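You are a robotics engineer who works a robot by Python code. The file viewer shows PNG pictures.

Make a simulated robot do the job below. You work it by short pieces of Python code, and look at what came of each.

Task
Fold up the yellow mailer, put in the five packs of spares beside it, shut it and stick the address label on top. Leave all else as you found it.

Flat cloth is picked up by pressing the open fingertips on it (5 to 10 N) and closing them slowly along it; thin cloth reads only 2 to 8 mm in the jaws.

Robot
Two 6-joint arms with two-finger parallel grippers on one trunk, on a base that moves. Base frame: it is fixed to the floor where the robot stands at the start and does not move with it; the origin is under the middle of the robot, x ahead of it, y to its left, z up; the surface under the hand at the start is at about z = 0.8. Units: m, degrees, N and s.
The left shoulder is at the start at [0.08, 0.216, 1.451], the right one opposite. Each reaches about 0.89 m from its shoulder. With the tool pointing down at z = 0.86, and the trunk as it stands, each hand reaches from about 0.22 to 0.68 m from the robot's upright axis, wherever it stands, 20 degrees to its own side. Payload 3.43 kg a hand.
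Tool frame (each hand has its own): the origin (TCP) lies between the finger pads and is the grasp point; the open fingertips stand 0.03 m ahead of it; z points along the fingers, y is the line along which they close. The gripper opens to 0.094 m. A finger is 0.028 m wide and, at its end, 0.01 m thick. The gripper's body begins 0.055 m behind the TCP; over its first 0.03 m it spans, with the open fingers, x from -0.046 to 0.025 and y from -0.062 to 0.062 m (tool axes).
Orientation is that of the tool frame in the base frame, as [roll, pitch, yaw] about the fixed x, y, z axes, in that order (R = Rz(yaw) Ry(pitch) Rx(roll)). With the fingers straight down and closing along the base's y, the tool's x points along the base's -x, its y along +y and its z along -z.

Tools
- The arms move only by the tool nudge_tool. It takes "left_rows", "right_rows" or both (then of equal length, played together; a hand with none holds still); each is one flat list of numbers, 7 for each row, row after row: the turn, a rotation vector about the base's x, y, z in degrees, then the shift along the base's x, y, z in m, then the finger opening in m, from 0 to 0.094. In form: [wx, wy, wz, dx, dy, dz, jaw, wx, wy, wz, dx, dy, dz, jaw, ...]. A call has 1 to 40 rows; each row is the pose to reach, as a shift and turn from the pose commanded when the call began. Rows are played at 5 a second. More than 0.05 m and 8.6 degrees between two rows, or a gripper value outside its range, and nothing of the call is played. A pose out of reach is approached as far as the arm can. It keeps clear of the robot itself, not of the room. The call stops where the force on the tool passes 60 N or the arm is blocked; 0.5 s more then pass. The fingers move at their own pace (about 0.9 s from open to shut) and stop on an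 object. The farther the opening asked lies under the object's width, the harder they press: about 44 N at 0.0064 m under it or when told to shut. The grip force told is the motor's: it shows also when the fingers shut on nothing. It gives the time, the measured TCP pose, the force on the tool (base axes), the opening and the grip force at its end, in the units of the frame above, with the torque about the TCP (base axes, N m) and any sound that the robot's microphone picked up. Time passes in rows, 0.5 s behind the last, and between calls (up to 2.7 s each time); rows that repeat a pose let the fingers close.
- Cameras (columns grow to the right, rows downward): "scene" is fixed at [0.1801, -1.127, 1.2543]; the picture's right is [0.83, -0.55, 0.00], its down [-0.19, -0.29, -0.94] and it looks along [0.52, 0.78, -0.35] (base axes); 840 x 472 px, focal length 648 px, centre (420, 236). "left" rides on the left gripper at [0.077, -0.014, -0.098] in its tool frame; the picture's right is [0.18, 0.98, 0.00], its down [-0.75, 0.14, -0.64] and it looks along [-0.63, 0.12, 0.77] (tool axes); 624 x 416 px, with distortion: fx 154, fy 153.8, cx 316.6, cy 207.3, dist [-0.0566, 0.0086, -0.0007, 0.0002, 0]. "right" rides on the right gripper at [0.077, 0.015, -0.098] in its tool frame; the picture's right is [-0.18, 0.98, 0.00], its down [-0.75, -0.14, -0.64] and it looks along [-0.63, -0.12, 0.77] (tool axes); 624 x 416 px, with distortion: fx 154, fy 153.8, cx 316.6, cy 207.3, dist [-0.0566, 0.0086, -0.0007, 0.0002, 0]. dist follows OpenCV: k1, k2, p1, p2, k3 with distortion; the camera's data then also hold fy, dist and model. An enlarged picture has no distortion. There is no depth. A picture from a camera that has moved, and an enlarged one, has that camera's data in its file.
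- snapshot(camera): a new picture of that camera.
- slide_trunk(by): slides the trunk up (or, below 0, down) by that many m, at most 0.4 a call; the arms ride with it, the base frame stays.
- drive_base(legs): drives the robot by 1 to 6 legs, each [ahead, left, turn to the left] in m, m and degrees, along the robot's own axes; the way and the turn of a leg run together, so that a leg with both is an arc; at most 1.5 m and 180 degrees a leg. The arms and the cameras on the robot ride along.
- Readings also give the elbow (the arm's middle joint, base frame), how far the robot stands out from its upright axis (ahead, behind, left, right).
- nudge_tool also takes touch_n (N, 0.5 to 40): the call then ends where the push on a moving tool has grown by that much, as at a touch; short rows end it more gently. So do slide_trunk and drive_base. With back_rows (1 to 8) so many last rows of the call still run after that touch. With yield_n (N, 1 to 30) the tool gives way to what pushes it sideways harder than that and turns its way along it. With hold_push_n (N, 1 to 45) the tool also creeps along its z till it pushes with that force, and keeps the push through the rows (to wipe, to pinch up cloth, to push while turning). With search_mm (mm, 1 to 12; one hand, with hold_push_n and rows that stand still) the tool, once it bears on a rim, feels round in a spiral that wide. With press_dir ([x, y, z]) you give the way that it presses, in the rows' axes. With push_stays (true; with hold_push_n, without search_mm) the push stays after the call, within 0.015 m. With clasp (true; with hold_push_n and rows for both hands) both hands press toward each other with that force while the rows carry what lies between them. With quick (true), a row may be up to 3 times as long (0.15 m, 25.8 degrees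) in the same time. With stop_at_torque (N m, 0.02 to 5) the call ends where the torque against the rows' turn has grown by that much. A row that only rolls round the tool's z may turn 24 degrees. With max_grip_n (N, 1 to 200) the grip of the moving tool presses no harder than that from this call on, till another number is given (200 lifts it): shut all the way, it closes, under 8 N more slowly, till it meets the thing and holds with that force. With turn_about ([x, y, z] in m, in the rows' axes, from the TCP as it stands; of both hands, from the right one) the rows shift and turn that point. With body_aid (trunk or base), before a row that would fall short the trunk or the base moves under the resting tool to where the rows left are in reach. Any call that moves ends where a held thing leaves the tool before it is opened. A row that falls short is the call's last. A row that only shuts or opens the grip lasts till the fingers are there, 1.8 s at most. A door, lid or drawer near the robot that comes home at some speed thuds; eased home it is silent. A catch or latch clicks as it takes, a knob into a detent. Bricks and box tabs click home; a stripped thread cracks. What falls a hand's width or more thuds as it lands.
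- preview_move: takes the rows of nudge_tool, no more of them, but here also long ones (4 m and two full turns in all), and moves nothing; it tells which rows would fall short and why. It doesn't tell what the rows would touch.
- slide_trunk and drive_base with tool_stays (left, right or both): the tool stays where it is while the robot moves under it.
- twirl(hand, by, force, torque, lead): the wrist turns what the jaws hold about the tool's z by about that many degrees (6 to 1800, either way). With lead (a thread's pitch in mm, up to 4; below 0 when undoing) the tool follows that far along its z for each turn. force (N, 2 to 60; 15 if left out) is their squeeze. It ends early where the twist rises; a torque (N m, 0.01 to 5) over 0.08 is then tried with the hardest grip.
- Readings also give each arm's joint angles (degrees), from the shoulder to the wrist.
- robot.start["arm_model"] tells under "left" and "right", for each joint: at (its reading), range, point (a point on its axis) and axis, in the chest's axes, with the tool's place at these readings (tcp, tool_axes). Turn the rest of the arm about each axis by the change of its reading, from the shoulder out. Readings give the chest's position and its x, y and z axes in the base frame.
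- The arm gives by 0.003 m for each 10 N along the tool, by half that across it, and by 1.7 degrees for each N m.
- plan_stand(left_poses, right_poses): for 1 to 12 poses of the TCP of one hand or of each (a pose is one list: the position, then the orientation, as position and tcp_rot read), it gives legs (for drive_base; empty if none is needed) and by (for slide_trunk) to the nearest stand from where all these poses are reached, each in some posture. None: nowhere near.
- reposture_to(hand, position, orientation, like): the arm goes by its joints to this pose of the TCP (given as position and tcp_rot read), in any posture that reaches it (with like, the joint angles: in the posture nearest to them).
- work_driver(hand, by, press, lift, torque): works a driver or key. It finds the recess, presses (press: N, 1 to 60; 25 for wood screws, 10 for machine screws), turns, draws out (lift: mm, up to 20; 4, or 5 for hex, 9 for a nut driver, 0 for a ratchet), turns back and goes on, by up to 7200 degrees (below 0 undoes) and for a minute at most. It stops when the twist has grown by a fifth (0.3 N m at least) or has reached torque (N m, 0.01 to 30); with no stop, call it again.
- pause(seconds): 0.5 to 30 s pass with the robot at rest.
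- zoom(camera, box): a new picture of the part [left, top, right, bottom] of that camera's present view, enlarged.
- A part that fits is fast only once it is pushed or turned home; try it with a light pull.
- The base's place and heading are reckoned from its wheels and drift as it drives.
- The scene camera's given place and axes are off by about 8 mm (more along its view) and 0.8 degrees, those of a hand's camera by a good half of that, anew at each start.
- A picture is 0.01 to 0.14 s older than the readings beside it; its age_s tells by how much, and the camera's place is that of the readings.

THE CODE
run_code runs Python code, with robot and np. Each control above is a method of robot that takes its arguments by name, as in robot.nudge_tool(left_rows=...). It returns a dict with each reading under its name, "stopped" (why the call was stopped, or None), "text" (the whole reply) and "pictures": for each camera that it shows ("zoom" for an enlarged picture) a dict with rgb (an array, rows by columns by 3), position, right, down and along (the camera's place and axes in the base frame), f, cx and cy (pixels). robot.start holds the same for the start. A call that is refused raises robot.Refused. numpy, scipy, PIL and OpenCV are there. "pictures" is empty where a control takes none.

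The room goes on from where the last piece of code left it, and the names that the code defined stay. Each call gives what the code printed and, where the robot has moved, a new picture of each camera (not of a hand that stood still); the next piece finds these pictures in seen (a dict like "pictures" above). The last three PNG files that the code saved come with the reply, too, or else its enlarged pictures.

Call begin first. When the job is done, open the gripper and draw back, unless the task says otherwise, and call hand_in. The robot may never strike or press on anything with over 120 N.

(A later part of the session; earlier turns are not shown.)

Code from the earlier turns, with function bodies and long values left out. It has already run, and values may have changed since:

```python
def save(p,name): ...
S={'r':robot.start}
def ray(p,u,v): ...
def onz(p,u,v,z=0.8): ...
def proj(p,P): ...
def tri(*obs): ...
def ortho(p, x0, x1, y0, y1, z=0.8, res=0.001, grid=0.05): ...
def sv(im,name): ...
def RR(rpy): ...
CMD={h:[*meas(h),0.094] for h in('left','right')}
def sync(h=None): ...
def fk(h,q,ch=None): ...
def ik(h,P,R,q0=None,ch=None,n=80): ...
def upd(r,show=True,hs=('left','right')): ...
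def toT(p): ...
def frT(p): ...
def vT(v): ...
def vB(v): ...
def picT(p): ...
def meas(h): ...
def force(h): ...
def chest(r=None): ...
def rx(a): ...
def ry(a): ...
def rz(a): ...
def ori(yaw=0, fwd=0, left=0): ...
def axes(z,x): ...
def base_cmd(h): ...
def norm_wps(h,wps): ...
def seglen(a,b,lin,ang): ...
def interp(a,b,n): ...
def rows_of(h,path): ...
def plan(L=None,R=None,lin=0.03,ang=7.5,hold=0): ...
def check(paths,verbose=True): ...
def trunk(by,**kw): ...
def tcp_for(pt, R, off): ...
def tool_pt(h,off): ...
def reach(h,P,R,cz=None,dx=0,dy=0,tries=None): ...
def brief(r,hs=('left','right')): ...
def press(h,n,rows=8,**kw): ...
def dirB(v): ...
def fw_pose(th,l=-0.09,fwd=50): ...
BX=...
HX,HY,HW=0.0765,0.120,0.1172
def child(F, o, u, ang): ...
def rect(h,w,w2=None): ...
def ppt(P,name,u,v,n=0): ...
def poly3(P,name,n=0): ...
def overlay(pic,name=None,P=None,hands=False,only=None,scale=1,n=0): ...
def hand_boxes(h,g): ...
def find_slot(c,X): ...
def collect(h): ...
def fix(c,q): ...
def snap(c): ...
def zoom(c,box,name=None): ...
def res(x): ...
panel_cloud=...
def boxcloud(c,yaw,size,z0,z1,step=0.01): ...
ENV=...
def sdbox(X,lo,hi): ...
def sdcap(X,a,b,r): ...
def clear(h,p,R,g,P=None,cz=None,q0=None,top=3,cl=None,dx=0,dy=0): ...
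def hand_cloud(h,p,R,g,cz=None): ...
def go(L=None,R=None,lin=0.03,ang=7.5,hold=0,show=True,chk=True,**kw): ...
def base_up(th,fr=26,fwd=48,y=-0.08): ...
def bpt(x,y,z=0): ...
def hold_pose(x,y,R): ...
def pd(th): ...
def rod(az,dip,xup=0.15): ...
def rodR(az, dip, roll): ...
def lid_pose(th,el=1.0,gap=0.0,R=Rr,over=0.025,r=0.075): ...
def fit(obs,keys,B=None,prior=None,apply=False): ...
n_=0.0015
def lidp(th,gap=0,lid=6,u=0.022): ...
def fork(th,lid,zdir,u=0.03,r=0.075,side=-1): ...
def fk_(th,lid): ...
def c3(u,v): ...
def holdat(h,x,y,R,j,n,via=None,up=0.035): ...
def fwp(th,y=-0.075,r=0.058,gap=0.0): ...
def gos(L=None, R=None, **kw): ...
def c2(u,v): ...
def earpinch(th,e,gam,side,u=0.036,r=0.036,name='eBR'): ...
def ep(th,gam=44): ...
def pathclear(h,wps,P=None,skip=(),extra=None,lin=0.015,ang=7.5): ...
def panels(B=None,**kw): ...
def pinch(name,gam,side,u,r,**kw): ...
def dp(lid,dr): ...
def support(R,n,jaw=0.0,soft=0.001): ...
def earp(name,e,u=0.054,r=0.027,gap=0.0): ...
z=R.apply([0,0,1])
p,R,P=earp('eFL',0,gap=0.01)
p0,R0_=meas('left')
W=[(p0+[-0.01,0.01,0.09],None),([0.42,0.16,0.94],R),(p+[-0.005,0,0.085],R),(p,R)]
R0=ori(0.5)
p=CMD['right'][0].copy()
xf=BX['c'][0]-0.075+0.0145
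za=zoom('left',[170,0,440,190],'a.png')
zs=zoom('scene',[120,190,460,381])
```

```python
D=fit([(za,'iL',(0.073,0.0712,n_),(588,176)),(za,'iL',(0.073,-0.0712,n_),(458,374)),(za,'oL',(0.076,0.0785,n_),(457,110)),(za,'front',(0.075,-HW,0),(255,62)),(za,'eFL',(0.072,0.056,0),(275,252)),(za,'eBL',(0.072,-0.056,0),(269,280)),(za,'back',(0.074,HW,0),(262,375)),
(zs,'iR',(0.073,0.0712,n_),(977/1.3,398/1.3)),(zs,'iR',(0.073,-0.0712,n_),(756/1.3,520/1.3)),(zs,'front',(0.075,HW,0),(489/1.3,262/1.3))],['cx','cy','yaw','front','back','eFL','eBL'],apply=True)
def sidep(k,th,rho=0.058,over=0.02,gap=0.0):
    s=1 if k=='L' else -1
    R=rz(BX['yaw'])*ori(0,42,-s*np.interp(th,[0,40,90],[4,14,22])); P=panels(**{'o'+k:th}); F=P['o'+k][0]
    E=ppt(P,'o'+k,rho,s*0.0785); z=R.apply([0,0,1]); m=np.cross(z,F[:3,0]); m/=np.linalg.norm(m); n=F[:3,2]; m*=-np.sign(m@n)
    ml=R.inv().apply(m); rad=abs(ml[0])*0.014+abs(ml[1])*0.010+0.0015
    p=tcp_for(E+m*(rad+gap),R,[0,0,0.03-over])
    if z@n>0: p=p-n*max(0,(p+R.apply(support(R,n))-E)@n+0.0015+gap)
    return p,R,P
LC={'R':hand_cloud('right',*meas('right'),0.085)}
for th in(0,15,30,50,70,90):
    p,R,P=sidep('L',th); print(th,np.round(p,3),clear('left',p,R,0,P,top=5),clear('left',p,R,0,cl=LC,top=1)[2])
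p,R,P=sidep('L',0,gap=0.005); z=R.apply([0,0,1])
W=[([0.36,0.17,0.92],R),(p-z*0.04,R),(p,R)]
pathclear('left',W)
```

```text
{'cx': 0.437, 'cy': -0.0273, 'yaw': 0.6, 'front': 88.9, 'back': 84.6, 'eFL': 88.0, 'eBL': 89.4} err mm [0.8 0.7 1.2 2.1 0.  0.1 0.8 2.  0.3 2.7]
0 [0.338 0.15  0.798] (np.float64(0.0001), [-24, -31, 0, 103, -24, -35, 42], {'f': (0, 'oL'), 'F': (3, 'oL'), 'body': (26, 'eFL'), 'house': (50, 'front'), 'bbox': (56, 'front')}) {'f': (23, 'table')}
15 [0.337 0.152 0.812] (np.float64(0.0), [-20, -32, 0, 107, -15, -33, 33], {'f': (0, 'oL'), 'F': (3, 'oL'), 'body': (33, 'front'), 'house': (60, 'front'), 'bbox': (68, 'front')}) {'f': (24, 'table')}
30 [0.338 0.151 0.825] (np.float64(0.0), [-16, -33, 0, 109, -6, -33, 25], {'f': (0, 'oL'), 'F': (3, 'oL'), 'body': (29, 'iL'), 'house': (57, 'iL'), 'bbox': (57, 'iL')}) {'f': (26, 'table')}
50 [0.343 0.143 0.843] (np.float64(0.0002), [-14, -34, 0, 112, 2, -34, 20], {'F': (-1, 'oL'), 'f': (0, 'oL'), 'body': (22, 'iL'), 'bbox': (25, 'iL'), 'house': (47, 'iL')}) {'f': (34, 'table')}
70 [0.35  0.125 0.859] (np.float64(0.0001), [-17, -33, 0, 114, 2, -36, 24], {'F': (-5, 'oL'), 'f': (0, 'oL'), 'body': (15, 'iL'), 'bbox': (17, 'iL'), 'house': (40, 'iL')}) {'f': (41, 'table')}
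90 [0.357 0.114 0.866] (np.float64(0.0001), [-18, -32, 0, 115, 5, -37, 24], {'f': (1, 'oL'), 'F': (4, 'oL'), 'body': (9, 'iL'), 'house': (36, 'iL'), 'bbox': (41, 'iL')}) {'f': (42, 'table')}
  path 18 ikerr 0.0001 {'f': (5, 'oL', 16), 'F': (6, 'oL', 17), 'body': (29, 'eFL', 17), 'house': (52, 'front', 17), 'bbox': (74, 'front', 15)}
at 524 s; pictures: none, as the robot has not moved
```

```python
def sidep(k,th,rho=0.058,over=0.018,gap=0.0):
    s=1 if k=='L' else -1
    R=rz(BX['yaw'])*ori(0,np.interp(th,[0,40,90],[42,48,52]),-s*np.interp(th,[0,40,90],[4,8,14])); P=panels(**{'o'+k:th}); F=P['o'+k][0]
    E=ppt(P,'o'+k,rho,s*0.0785); z=R.apply([0,0,1]); m=np.cross(z,F[:3,0]); m/=np.linalg.norm(m); n=F[:3,2]; m*=-np.sign(m@n)
    ml=R.inv().apply(m); rad=abs(ml[0])*0.014+abs(ml[1])*0.010+0.0015
    p=tcp_for(E+m*(rad+gap),R,[0,0,0.03-over])
    if z@n>0: p=p-n*max(0,(p+R.apply(support(R,n))-E)@n+0.0015+gap)
    return p,R,P
for th in(30,50,70,90):
    p,R,P=sidep('L',th); print(th,np.round(p,3),clear('left',p,R,0,P,top=5))
p,R,P=sidep('L',0,gap=0.005); z=R.apply([0,0,1])
W=[([0.36,0.17,0.92],R),(p-z*0.04,R),(p,R)]
if pathclear('left',W)>2:
    go(L=W[:2]); go(L=W[2:],lin=0.008,show=False); S['keep_left']=True
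    go(L=[sidep('L',t)[:2] for t in(0,8,16,25,35,45)],lin=0.004,ang=2,hold=3)
    overlay(snap('left'),'a.png',sidep('L',45)[2],scale=1.5); overlay(snap('right'),'b.png',sidep('L',45)[2],scale=1.5)
```

```text
30 [0.337 0.15  0.826] (np.float64(0.0), [-24, -34, 0, 108, -26, -31, 45], {'f': (0, 'oL'), 'F': (5, 'oL'), 'body': (38, 'iL'), 'bbox': (67, 'iL'), 'house': (67, 'iL')})
50 [0.34  0.143 0.843] (np.float64(0.0), [-26, -35, 0, 110, -28, -31, 49], {'f': (1, 'oL'), 'F': (1, 'oL'), 'body': (33, 'iL'), 'bbox': (41, 'iL'), 'house': (60, 'iL')})
70 [0.346 0.126 0.859] (np.float64(0.0), [-30, -34, 0, 112, -32, -33, 56], {'F': (-3, 'oL'), 'f': (1, 'oL'), 'body': (29, 'iL'), 'bbox': (34, 'iL'), 'house': (56, 'iL')})
90 [0.35  0.11  0.867] (np.float64(0.0), [-34, -33, 0, 112, -36, -34, 64], {'f': (0, 'oL'), 'F': (2, 'oL'), 'body': (27, 'iL'), 'bbox': (39, 'iL'), 'house': (55, 'iL')})
  path 18 ikerr 0.0001 {'f': (5, 'oL', 16), 'F': (8, 'oL', 17), 'body': (30, 'front', 17), 'house': (54, 'front', 17), 'bbox': (76, 'front', 15)}
  L [0.3075 0.1522 0.8277] z [ 0.67 -0.05 -0.74] x [-0.74 -0.06 -0.67] F [-0.  -0.8  0.2] M [ 0.01  0.02 -0.02] gap 0.0 g 17.0
  L [0.3378 0.1458 0.836 ] z [ 0.74 -0.09 -0.66] x [-0.67 -0.11 -0.74] F [-2.4  0.4 -4. ] M [0.04 0.1  0.01] gap 0.0 g 16.4
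at 532 s; pictures: scene, left, a.png, b.png
```

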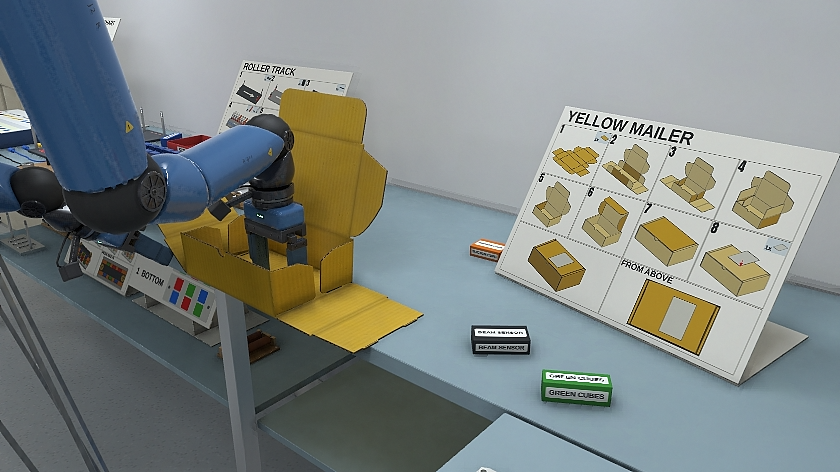

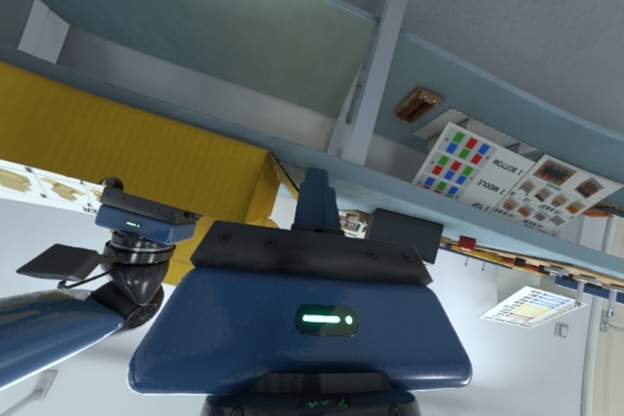

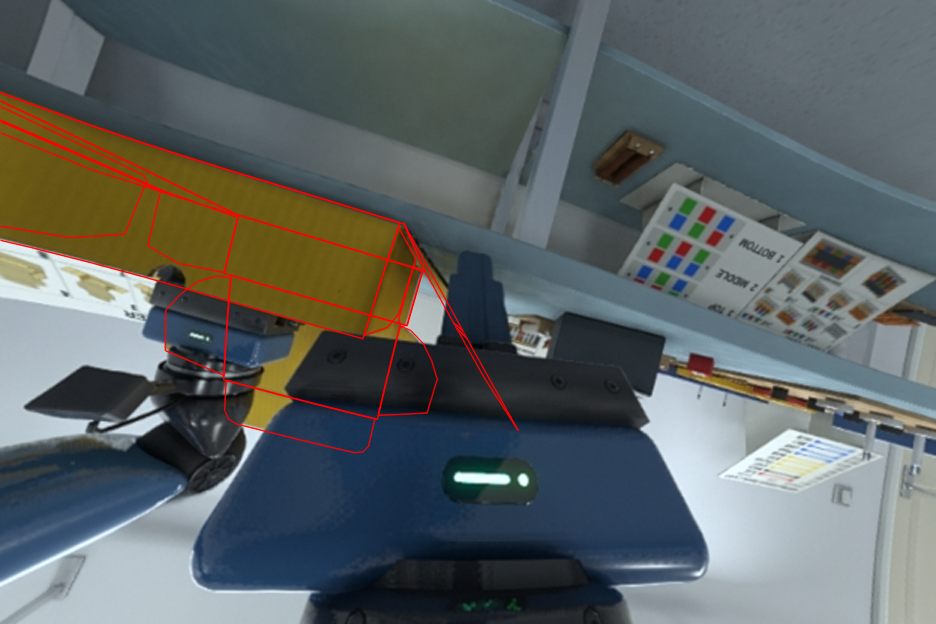

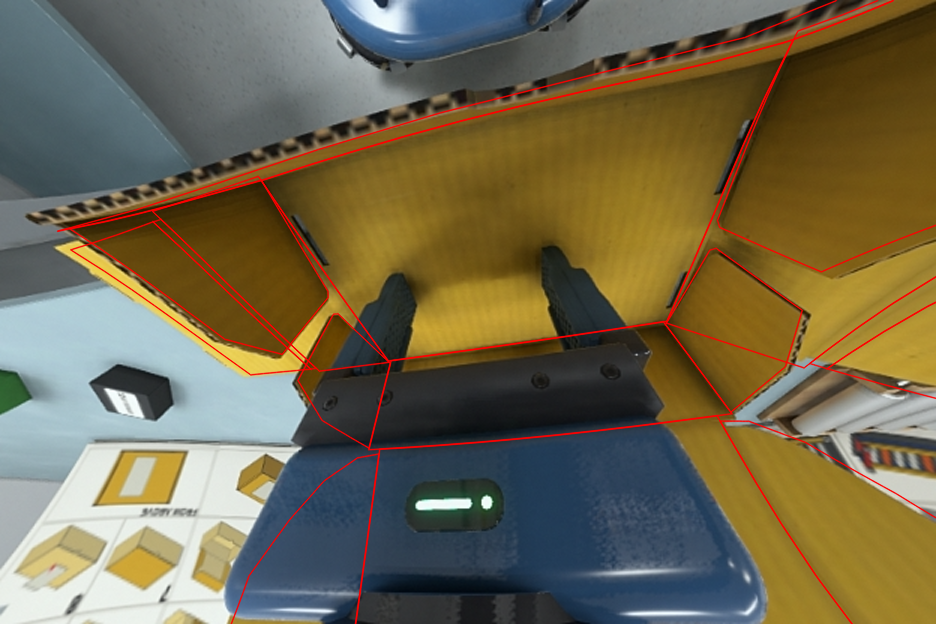

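```python
go(L=[sidep('L',t,over=0.022)[:2] for t in(52,60,70,78,86)],lin=0.004,ang=2,hold=5)
zs=zoom('scene',[120,150,420,340]); overlay(zs,'a.png',sidep('L',86)[2],scale=1.3)
go(L=[sidep('L',t,over=0.022)[:2] for t in(78,70,60,50,40,32)],lin=0.004,ang=2,hold=1)
S['keep_left']=False
p,R=meas('left'); z=R.apply([0,0,1])
go(L=[(p-z*0.04,R),([0.32,0.19,0.97],None),([0.38,0.22,1.01],ori(-20,28,-15))])
zs=zoom('scene',[120,150,420,340]); overlay(zs,'b.png',panels(oL=52),scale=1.3); pl=snap('left'); overlay(pl,'c.png',panels(oL=52),scale=2);
```

```text
L [0.3542 0.1132 0.8621] z [ 0.78 -0.13 -0.61] x [-0.62 -0.18 -0.76] F [-0.6  2.3 -1.7] M [ 0.11  0.08 -0.02] gap 0.0 g 16.3
  L [0.34   0.1494 0.8243] z [ 0.73 -0.08 -0.68] x [-0.68 -0.09 -0.72] F [-0.5  0.2  0.4] M [ 0.02 -0.02  0.01] gap 0.0 g 17.3
  L [0.3803 0.2218 1.0087] z [ 0.47 -0.22 -0.85] x [-0.83  0.21 -0.52] F [-0.  -0.5  0. ] M [-0.02 -0.02  0.  ] gap 0.0 g 16.7
at 542 s; pictures: scene, left, a.png, b.png, c.png
```

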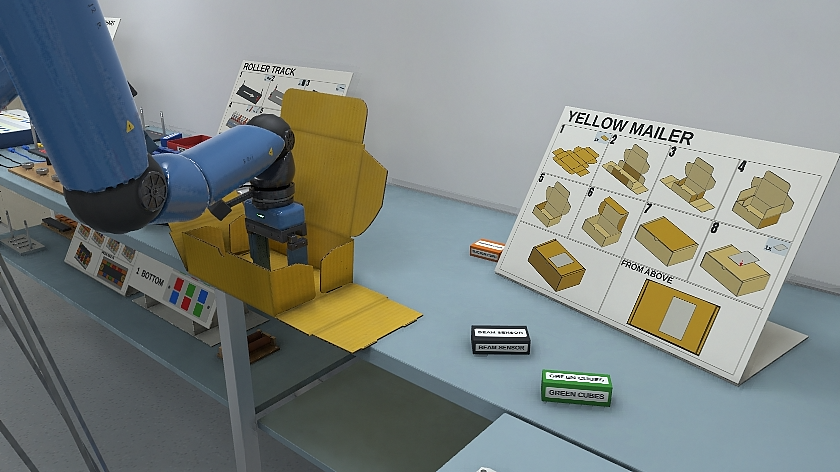

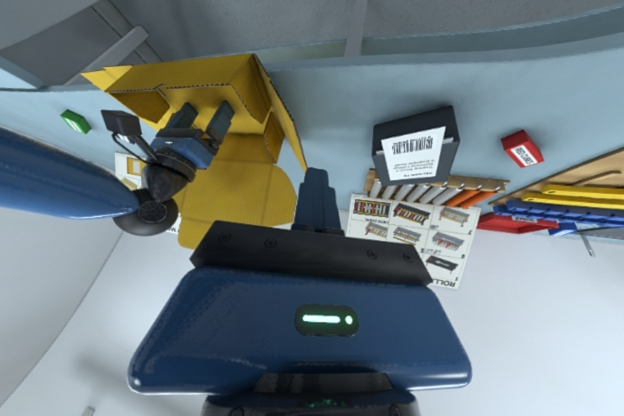

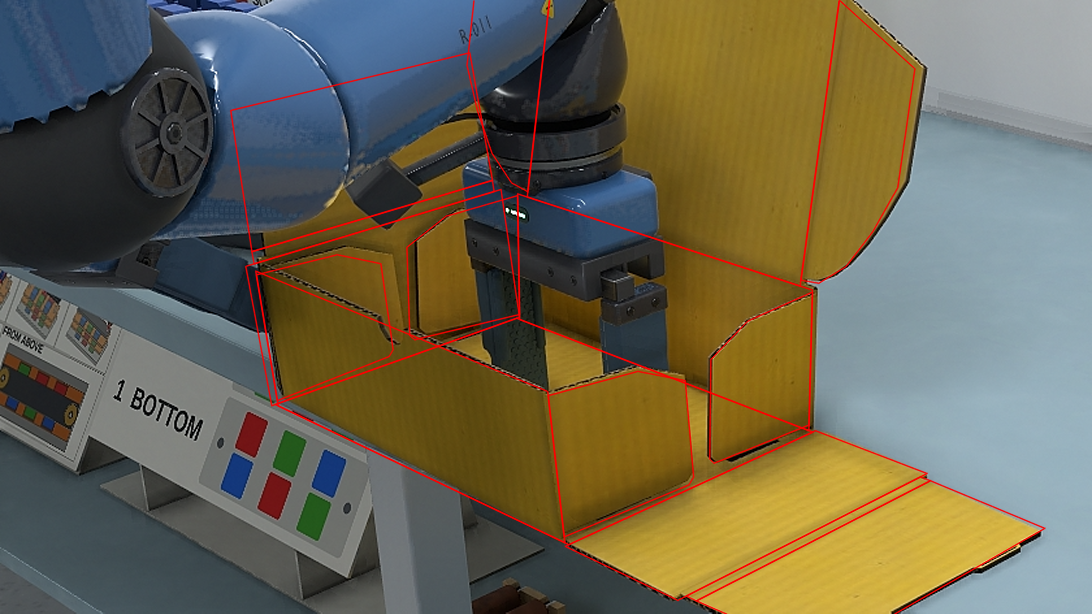

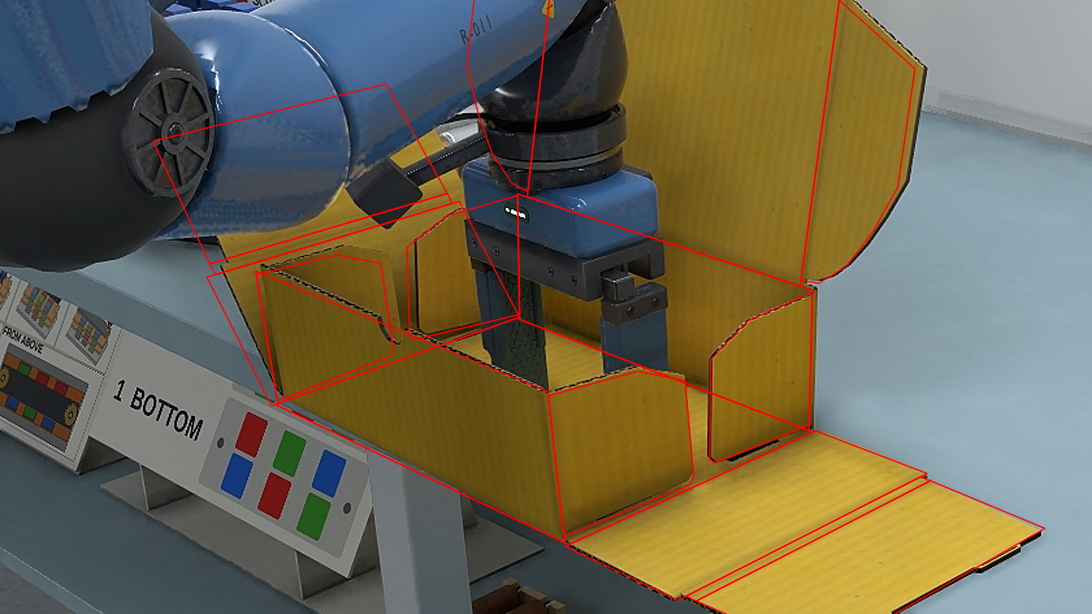

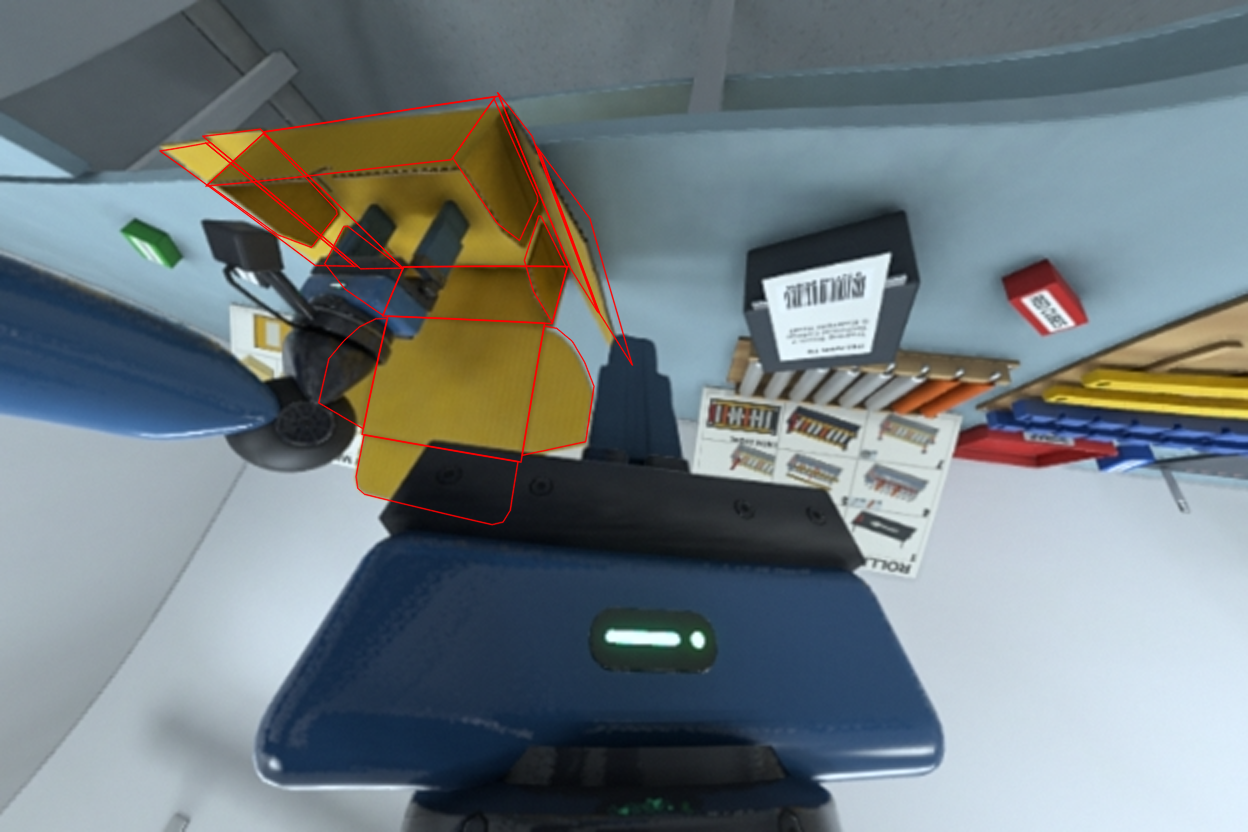

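```python
BX['oL']=55
go(R=[(meas('right')[0]+[0,0,0.004],None),(meas('right')[0]+[0,0,0.012],None)],lin=0.006,show=False)
trunk(1.46-chest()[0][2],tool_stays='both')
holdat('right',0.0,-0.055,ori(0),0.045,28,up=0.010)
za=zoom('left',[170,30,350,190],'a.png'); zs=zoom('scene',[120,190,460,381],'b.png'); pr=snap('right'); overlay(pr,'c.png',scale=1.5);
```

```text
L [0.3821 0.2213 1.0075] z [ 0.47 -0.23 -0.85] x [-0.83  0.21 -0.52] F [-0.6  0.4  0. ] M [-0.    0.02  0.01] gap 0.0 g 16.7
  R [ 0.4416 -0.054   0.8394] z [-0. -0. -1.] x [-1.   -0.01  0.  ] F [-0.6  0.1 -0.1] M [-0.02 -0.01  0.01] gap 0.0852 g 0.1
  travel [-0.791, 0.049] chest [-0.002   0.0004  1.4587]
  R [ 0.4375 -0.0817  0.8339] z [ 0.    0.01 -1.  ] x [-1. -0. -0.] F [-3.4 -2.7 27. ] M [-0.24  0.08 -0.04] gap 0.0472 g 6.9
at 550 s; pictures: scene, right, a.png, b.png, c.png
```

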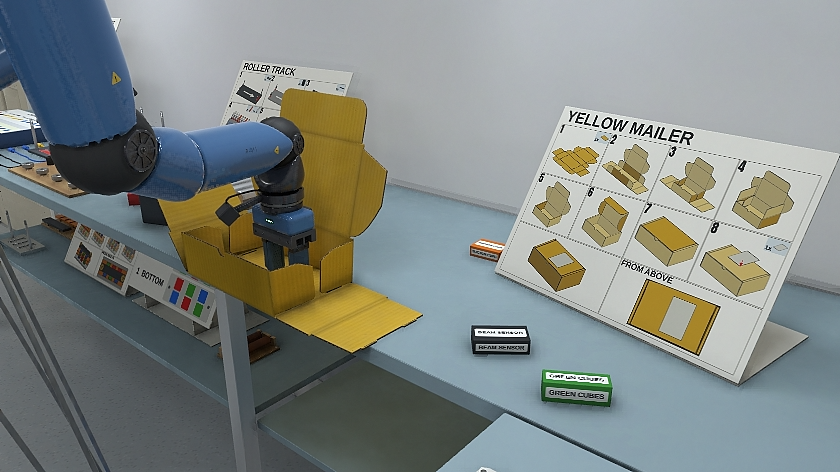

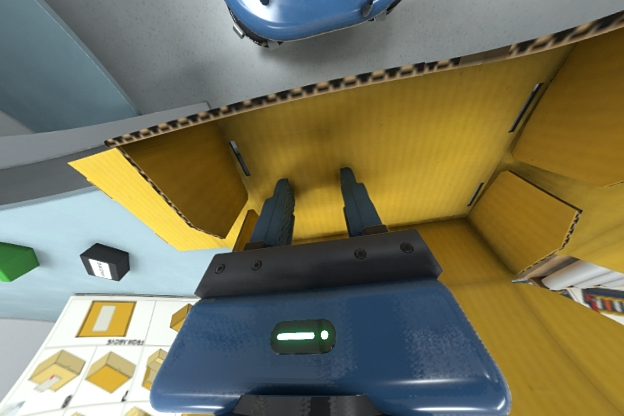

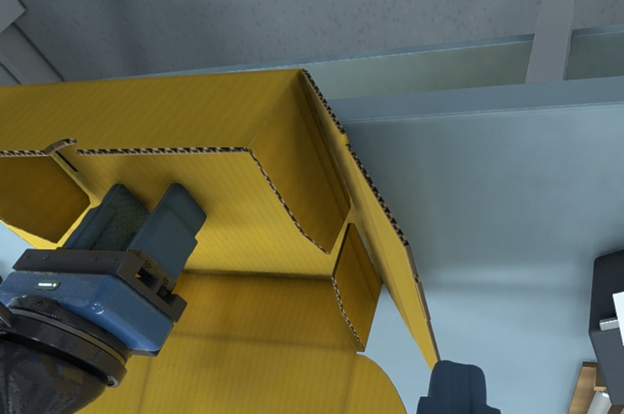

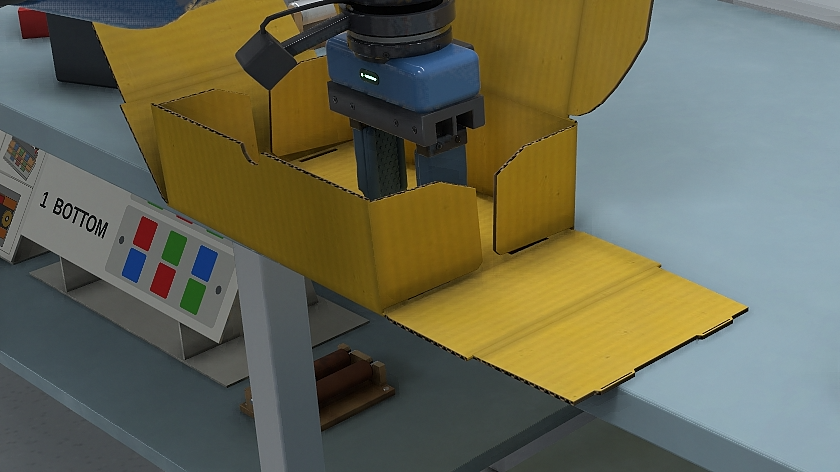

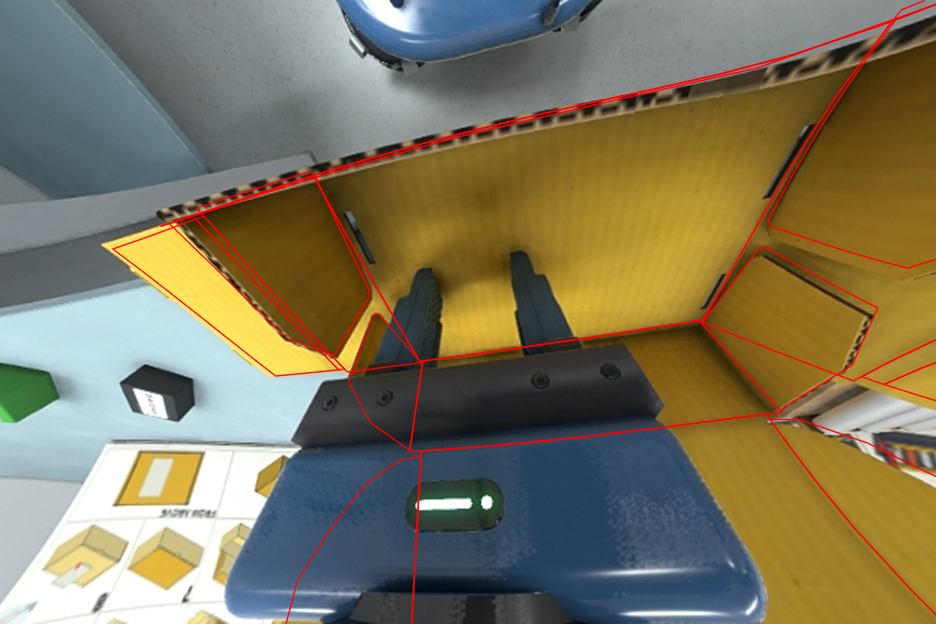

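```python
import inspect
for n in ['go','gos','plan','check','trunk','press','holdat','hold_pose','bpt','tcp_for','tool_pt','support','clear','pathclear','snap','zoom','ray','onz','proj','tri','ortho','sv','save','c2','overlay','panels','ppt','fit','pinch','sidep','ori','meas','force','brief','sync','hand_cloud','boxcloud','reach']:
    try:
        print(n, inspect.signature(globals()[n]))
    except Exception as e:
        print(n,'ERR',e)
print(BX)
print(meas('left'),meas('right'))
print(force('left'),force('right'))
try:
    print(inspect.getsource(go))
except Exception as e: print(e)
ps=snap('scene'); pl=snap('left'); pr=snap('right')
zs=zoom('scene',[120,190,460,381],'zs')
```

```text
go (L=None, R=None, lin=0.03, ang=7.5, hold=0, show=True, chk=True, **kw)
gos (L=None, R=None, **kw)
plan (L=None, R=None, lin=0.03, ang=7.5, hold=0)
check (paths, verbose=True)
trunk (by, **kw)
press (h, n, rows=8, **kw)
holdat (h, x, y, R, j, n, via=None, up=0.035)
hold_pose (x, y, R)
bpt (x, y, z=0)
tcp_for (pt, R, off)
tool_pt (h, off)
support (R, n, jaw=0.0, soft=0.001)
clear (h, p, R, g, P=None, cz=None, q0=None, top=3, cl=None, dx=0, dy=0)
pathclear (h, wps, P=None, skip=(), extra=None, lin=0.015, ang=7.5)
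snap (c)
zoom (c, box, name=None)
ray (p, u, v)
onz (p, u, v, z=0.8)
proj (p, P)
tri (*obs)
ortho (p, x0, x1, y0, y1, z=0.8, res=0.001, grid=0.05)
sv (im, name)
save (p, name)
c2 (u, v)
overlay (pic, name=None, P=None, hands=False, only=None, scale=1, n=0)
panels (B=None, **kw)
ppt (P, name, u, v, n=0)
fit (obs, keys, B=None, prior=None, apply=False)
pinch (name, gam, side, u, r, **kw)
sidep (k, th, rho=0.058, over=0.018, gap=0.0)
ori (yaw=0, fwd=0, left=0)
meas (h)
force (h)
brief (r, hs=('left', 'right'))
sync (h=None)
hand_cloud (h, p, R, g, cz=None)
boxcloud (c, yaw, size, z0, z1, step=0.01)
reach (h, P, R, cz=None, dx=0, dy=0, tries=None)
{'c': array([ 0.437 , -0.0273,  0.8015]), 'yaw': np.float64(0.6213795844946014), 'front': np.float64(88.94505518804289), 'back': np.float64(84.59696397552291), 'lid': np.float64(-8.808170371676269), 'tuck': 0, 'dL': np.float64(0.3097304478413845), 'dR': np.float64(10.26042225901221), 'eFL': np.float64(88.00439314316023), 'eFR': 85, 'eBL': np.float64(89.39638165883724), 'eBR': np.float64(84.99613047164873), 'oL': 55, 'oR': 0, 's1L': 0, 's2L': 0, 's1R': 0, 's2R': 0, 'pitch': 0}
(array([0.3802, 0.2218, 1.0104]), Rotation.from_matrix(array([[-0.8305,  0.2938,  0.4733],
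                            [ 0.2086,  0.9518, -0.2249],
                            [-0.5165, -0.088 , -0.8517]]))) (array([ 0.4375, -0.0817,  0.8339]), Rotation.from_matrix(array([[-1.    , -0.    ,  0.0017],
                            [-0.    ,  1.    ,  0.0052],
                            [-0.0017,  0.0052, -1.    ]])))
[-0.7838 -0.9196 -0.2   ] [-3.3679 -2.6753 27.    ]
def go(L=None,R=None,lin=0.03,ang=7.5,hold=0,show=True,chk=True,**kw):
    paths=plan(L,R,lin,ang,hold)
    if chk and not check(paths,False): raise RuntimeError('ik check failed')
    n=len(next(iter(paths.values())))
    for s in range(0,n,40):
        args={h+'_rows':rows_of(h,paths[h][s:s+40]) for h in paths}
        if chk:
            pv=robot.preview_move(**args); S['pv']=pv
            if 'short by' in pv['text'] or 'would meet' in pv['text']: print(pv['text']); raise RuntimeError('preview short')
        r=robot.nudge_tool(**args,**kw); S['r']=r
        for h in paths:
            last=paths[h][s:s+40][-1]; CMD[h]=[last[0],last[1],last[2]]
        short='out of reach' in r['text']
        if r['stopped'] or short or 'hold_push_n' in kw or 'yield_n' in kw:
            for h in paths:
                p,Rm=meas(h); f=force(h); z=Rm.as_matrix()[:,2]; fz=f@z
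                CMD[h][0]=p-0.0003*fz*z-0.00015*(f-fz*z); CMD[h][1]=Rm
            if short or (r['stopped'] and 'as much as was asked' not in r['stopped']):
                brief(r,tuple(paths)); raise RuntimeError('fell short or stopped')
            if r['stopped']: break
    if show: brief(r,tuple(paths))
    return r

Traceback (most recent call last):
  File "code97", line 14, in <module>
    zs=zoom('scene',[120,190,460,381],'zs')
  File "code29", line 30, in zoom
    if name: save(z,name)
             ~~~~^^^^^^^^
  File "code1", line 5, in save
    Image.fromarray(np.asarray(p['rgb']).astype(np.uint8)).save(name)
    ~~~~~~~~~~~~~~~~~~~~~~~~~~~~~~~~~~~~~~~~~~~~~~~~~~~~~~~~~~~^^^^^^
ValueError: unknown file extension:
at 550 s; pictures: 624_zoom.png
```

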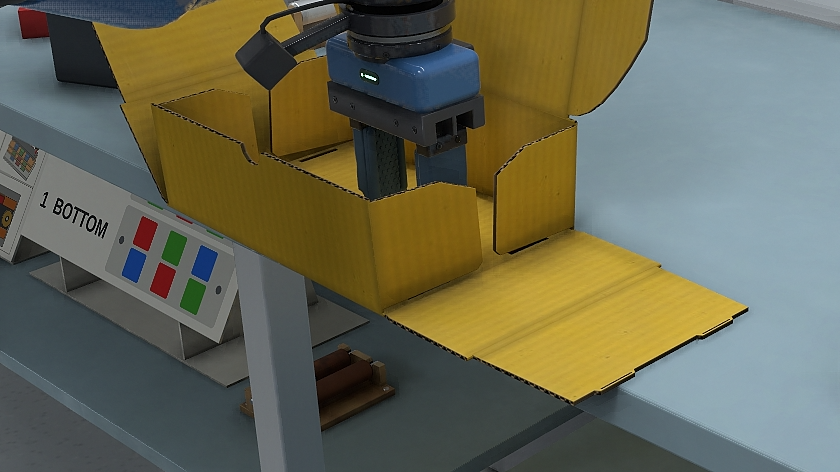

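```python
save(ps,'s.png'); save(pl,'l.png'); save(pr,'r.png')
```

```text
at 550 s; pictures: s.png, l.png, r.png
```

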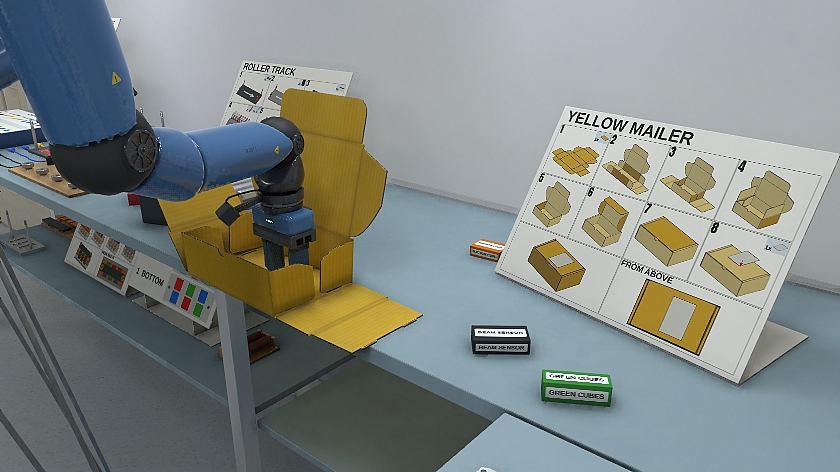

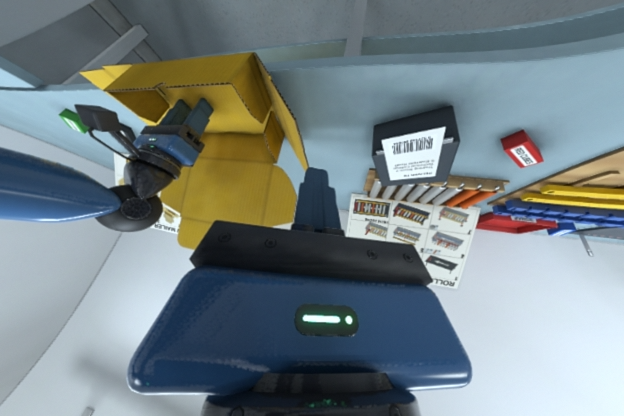

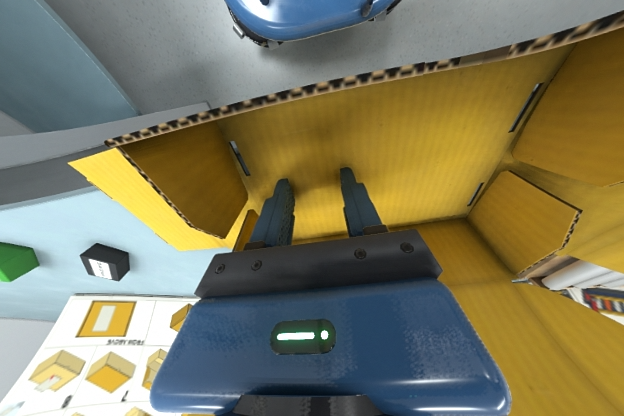

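```python
za=zoom('left',[60,30,340,217],'za.png')
overlay(za,'za_o.png')
overlay(pr,'pr_o.png',scale=2)
```

```text
at 550 s; pictures: za.png, za_o.png, pr_o.png
```

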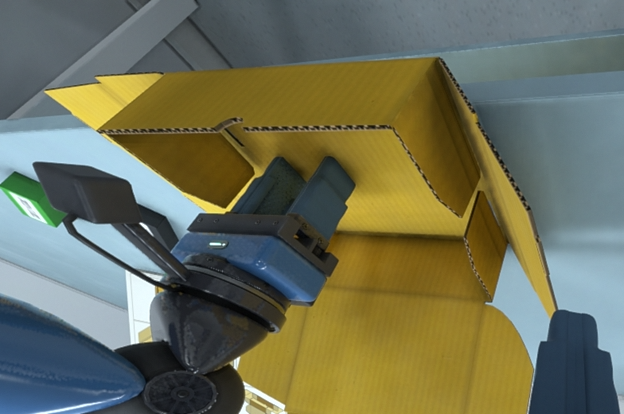

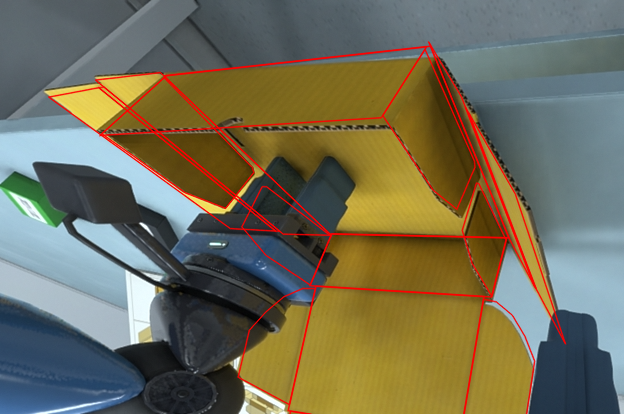

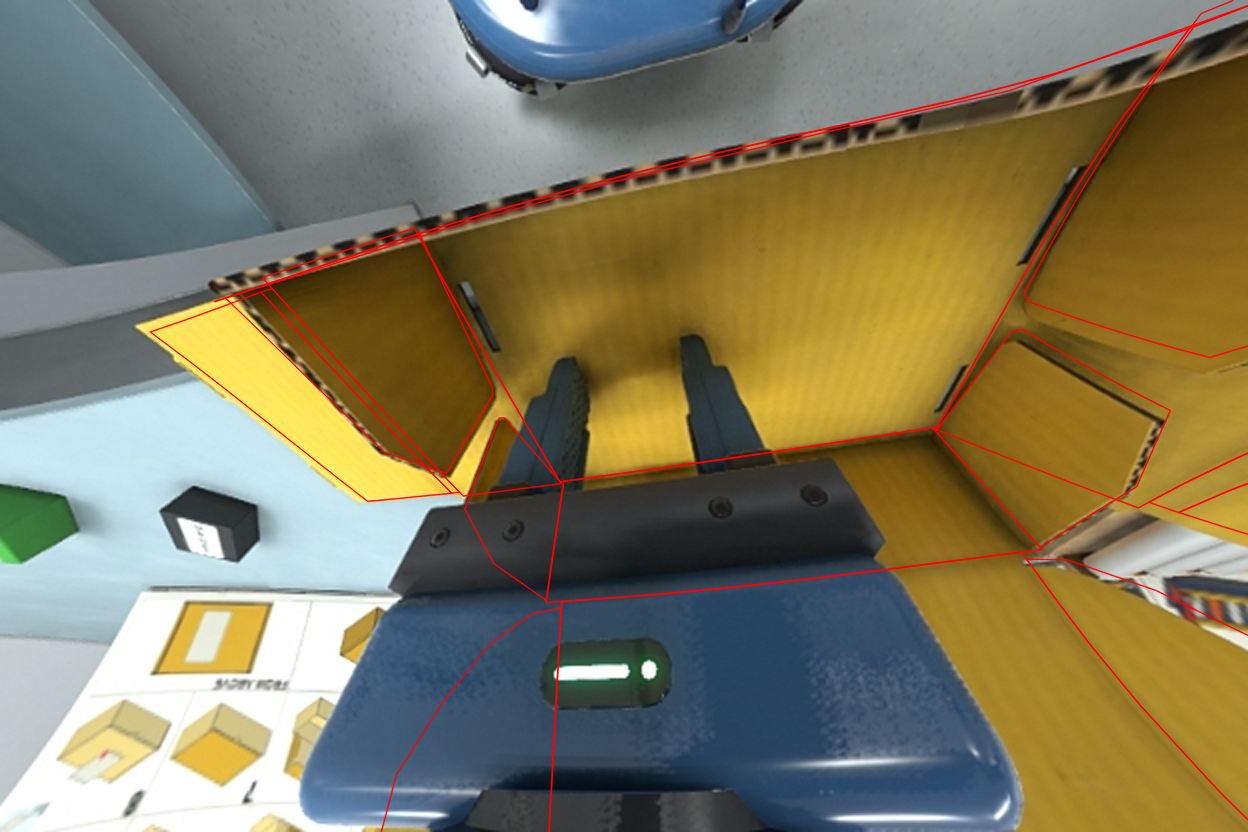

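```python
zs=zoom('scene',[120,190,460,381])
obs=[(za,'front',(0.075,-HW,0),(392,127)),(za,'front',(0.075,HW,0),(103,132)),
(pr,'base',(-0.0405,0.1139,0.0015),c2(1052,215)),(pr,'base',(0.0405,0.1139,0.0015),c2(950,389)),(pr,'base',(-0.0405,-0.1139,0.0015),c2(479,316)),
(zs,'front',(0.075,-HW,0),(152,104)),(zs,'front',(0.075,HW,0),(371,200)),(zs,'back',(0.074,-HW,0),(577,122)),(zs,'iR',(0.073,-0.0712,0.0015),(574,402)),(zs,'iR',(0.073,0.0712,0.0015),(748,307)),
(za,'iL',(0.073,-0.0712,0),(557,313)),(za,'iR',(0.073,-0.0712,0),(46,90))]
D=fit(obs,['cx','cy','yaw','front','back','oL','oR'])
print(HX,HY,HW)
overlay(za,'za_o.png',P=panels(D)); overlay(zs,'zs_o.png',P=panels(D))
```

```text
{'cx': 0.434, 'cy': -0.0288, 'yaw': 0.3, 'front': 92.9, 'back': 80.9, 'oL': 52.4, 'oR': -0.5} err mm [ 4.6  3.9  6.4  5.9  3.6  2.4  2.2  1.2  2.6  1.1 24.5  3.2]
0.0765 0.12 0.1172
at 550 s; pictures: za_o.png, zs_o.png
```

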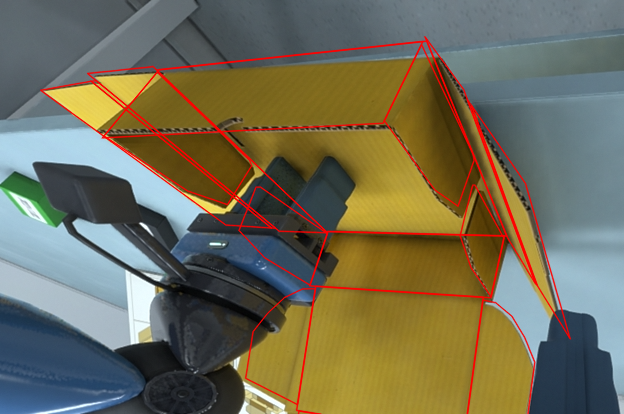

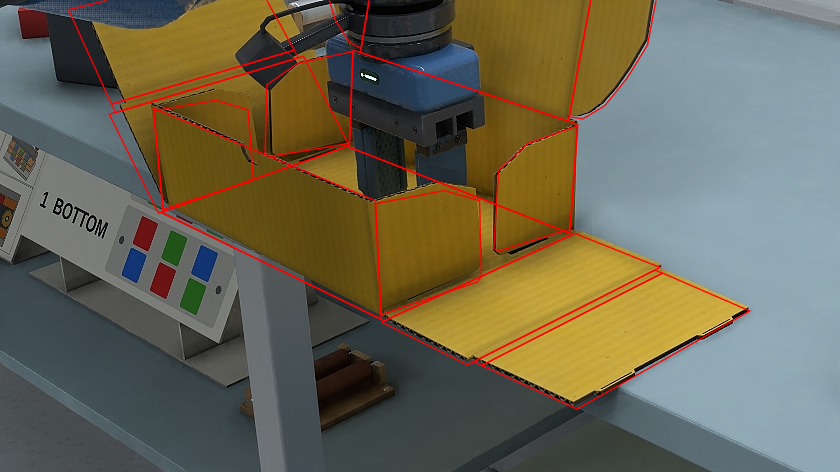

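```python
obs=[o for o in obs if o[1]!='iL']+[(zs,'oL',(0.076,0.0785,0),(121,104)),(za,'oL',(0.0,0.0785,-0.0015),(440,58))]
D=fit(obs,['cx','cy','yaw','front','back','oL','oR'])
overlay(za,'za_o.png',P=panels(D)); overlay(zs,'zs_o.png',P=panels(D)); overlay(pr,'pr_o.png',P=panels(D),scale=2)
```

```text
{'cx': 0.4398, 'cy': -0.0261, 'yaw': -0.7, 'front': 88.7, 'back': 83.2, 'oL': 58.6, 'oR': -0.6} err mm [0.3 2.  1.1 0.6 1.6 0.9 1.7 0.3 1.  0.5 0.9 0.8 2.6]
at 550 s; pictures: za_o.png, zs_o.png, pr_o.png
```

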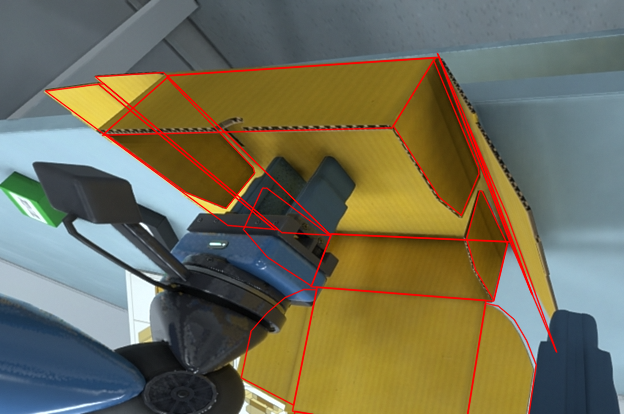

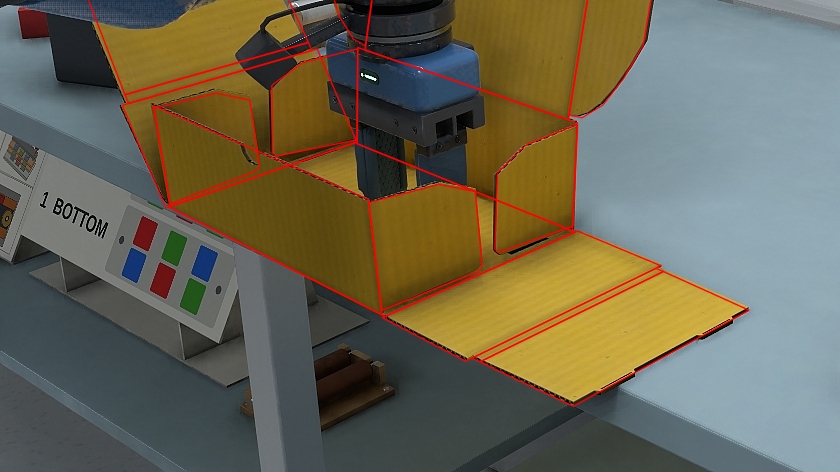

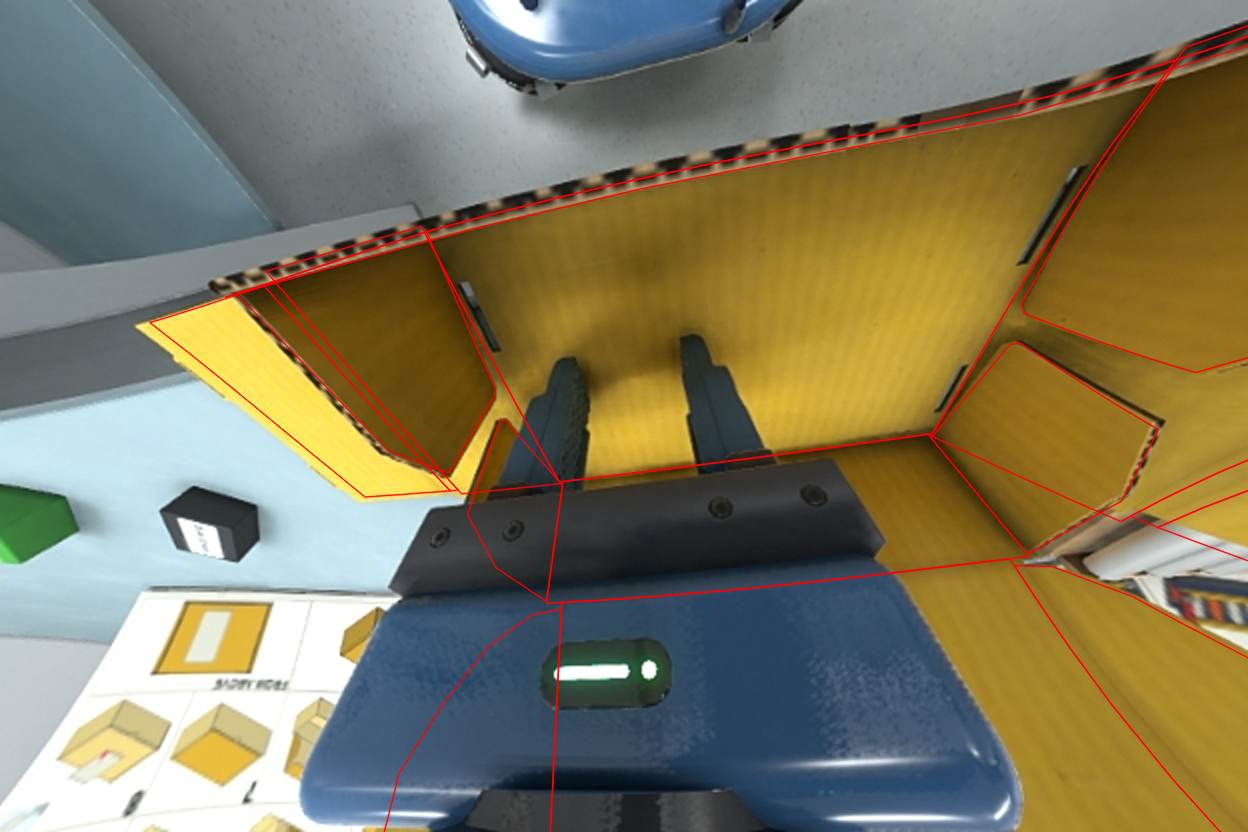

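```python
BX.update(D); BX['oR']=0
def rollp(k,wA,h,g,x=-0.005):
    s=1 if k=='L' else -1
    w=wA-g/2
    return (bpt(x,s*(HY-w),h+0.03), rz(BX['yaw'])*ori(0), g)
p0=rollp('L',-0.112,0.108,0.07)
wps=[(p0[0]+[0,0,0.07],p0[1],0.07),p0]
pathclear('left',wps,extra={'rh':hand_cloud('right',*meas('right'),0.045)})
for a in [(-0.06,0.125,0.07),(-0.012,0.128,0.07),(0.052,0.082,0.07),(0.033,0.035,0.038),(0.008,0.026,0.012)]:
    p=rollp('L',*a); cl=panel_cloud(panels()); 
    for k in('oL','sL','iL','eFL','eBL'): cl.pop(k)
    cl['rh']=hand_cloud('right',*meas('right'),0.045)
    print(a,np.round(p[0],3),clear('left',*p,cl=cl))
go(L=wps,max_grip_n=40)
```

```text
path 10 ikerr 0.017 {'F': (14, 'iL', 9), 'f': (19, 'iL', 8), 'body': (61, 'iL', 9), 'house': (90, 'iL', 9), 'bbox': (99, 'dL', 8)}
(-0.06, 0.125, 0.07) [0.437 0.189 0.956] (np.float64(0.0), [-4, 2, 0, 106, 0, -108, 3], {'f': (67, 'disp'), 'bbox': (72, 'dL'), 'body': (78, 'dL')})
(-0.012, 0.128, 0.07) [0.437 0.141 0.96 ] (np.float64(0.0), [-11, 3, 0, 105, 0, -109, 11], {'bbox': (68, 'dL'), 'f': (78, 'front'), 'body': (79, 'dL')})
(0.052, 0.082, 0.07) [0.436 0.077 0.914] (np.float64(0.0), [-21, 5, 0, 95, 0, -100, 20], {'house': (51, 'rh'), 'bbox': (53, 'dL'), 'F': (56, 'rh')})
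(0.033, 0.035, 0.038) [0.436 0.08  0.866] (np.float64(0.0), [-20, 5, 0, 87, 0, -91, 20], {'f': (34, 'base'), 'bbox': (41, 'dL'), 'body': (53, 'dL')})
(0.008, 0.026, 0.012) [0.436 0.092 0.857] (np.float64(0.0), [-19, 4, 0, 86, 0, -90, 18], {'f': (24, 'base'), 'bbox': (38, 'dL'), 'F': (49, 'base')})
  IK left worst 0.017 row 4 / 8 [   4.    4.    0.  113.   -0. -115.   -5.] maxstep 7
Traceback (most recent call last):
  File "code102", line 14, in <module>
    go(L=wps,max_grip_n=40)
    ~~^^^^^^^^^^^^^^^^^^^^^
  File "code33", line 5, in go
    if chk and not check(paths,False): raise RuntimeError('ik check failed')
                                       ^^^^^^^^^^^^^^^^^^^^^^^^^^^^^^^^^^^^^
RuntimeError: ik check failed
at 550 s; pictures: none, as the robot has not moved
```

```python
wps=[(p0[0]+[-0.005,0,0.06],ori(0,14),0.07),p0]
pathclear('left',wps,extra={'rh':hand_cloud('right',*meas('right'),0.045)})
go(L=wps,max_grip_n=40,hold=1)
S['keep_left']=True
go(L=[rollp('L',-0.062,0.122,0.07),rollp('L',-0.03,0.128,0.07),rollp('L',-0.014,0.128,0.07)],lin=0.008,hold=2)
zs=zoom('scene',[120,150,460,341],'zs.png')
```

```text
path 9 ikerr 0 {'F': (14, 'iL', 8), 'f': (19, 'iL', 6), 'body': (61, 'iL', 8), 'house': (90, 'iL', 8), 'cam': (119, 'iL', 5)}
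  L [0.4394 0.2419 0.9395] z [-0.01  0.   -1.  ] x [-1.    0.01  0.01] F [-0.2 -0.6  0. ] M [ 0.   -0.03  0.05] gap 0.0697 g 0.1
  L [0.4358 0.1432 0.9577] z [-0.  0. -1.] x [-1.    0.01  0.  ] F [0.1 0.8 0.1] M [ 0.04  0.02 -0.01] gap 0.0697 g 0.2
at 555 s; pictures: scene, left, zs.png
```

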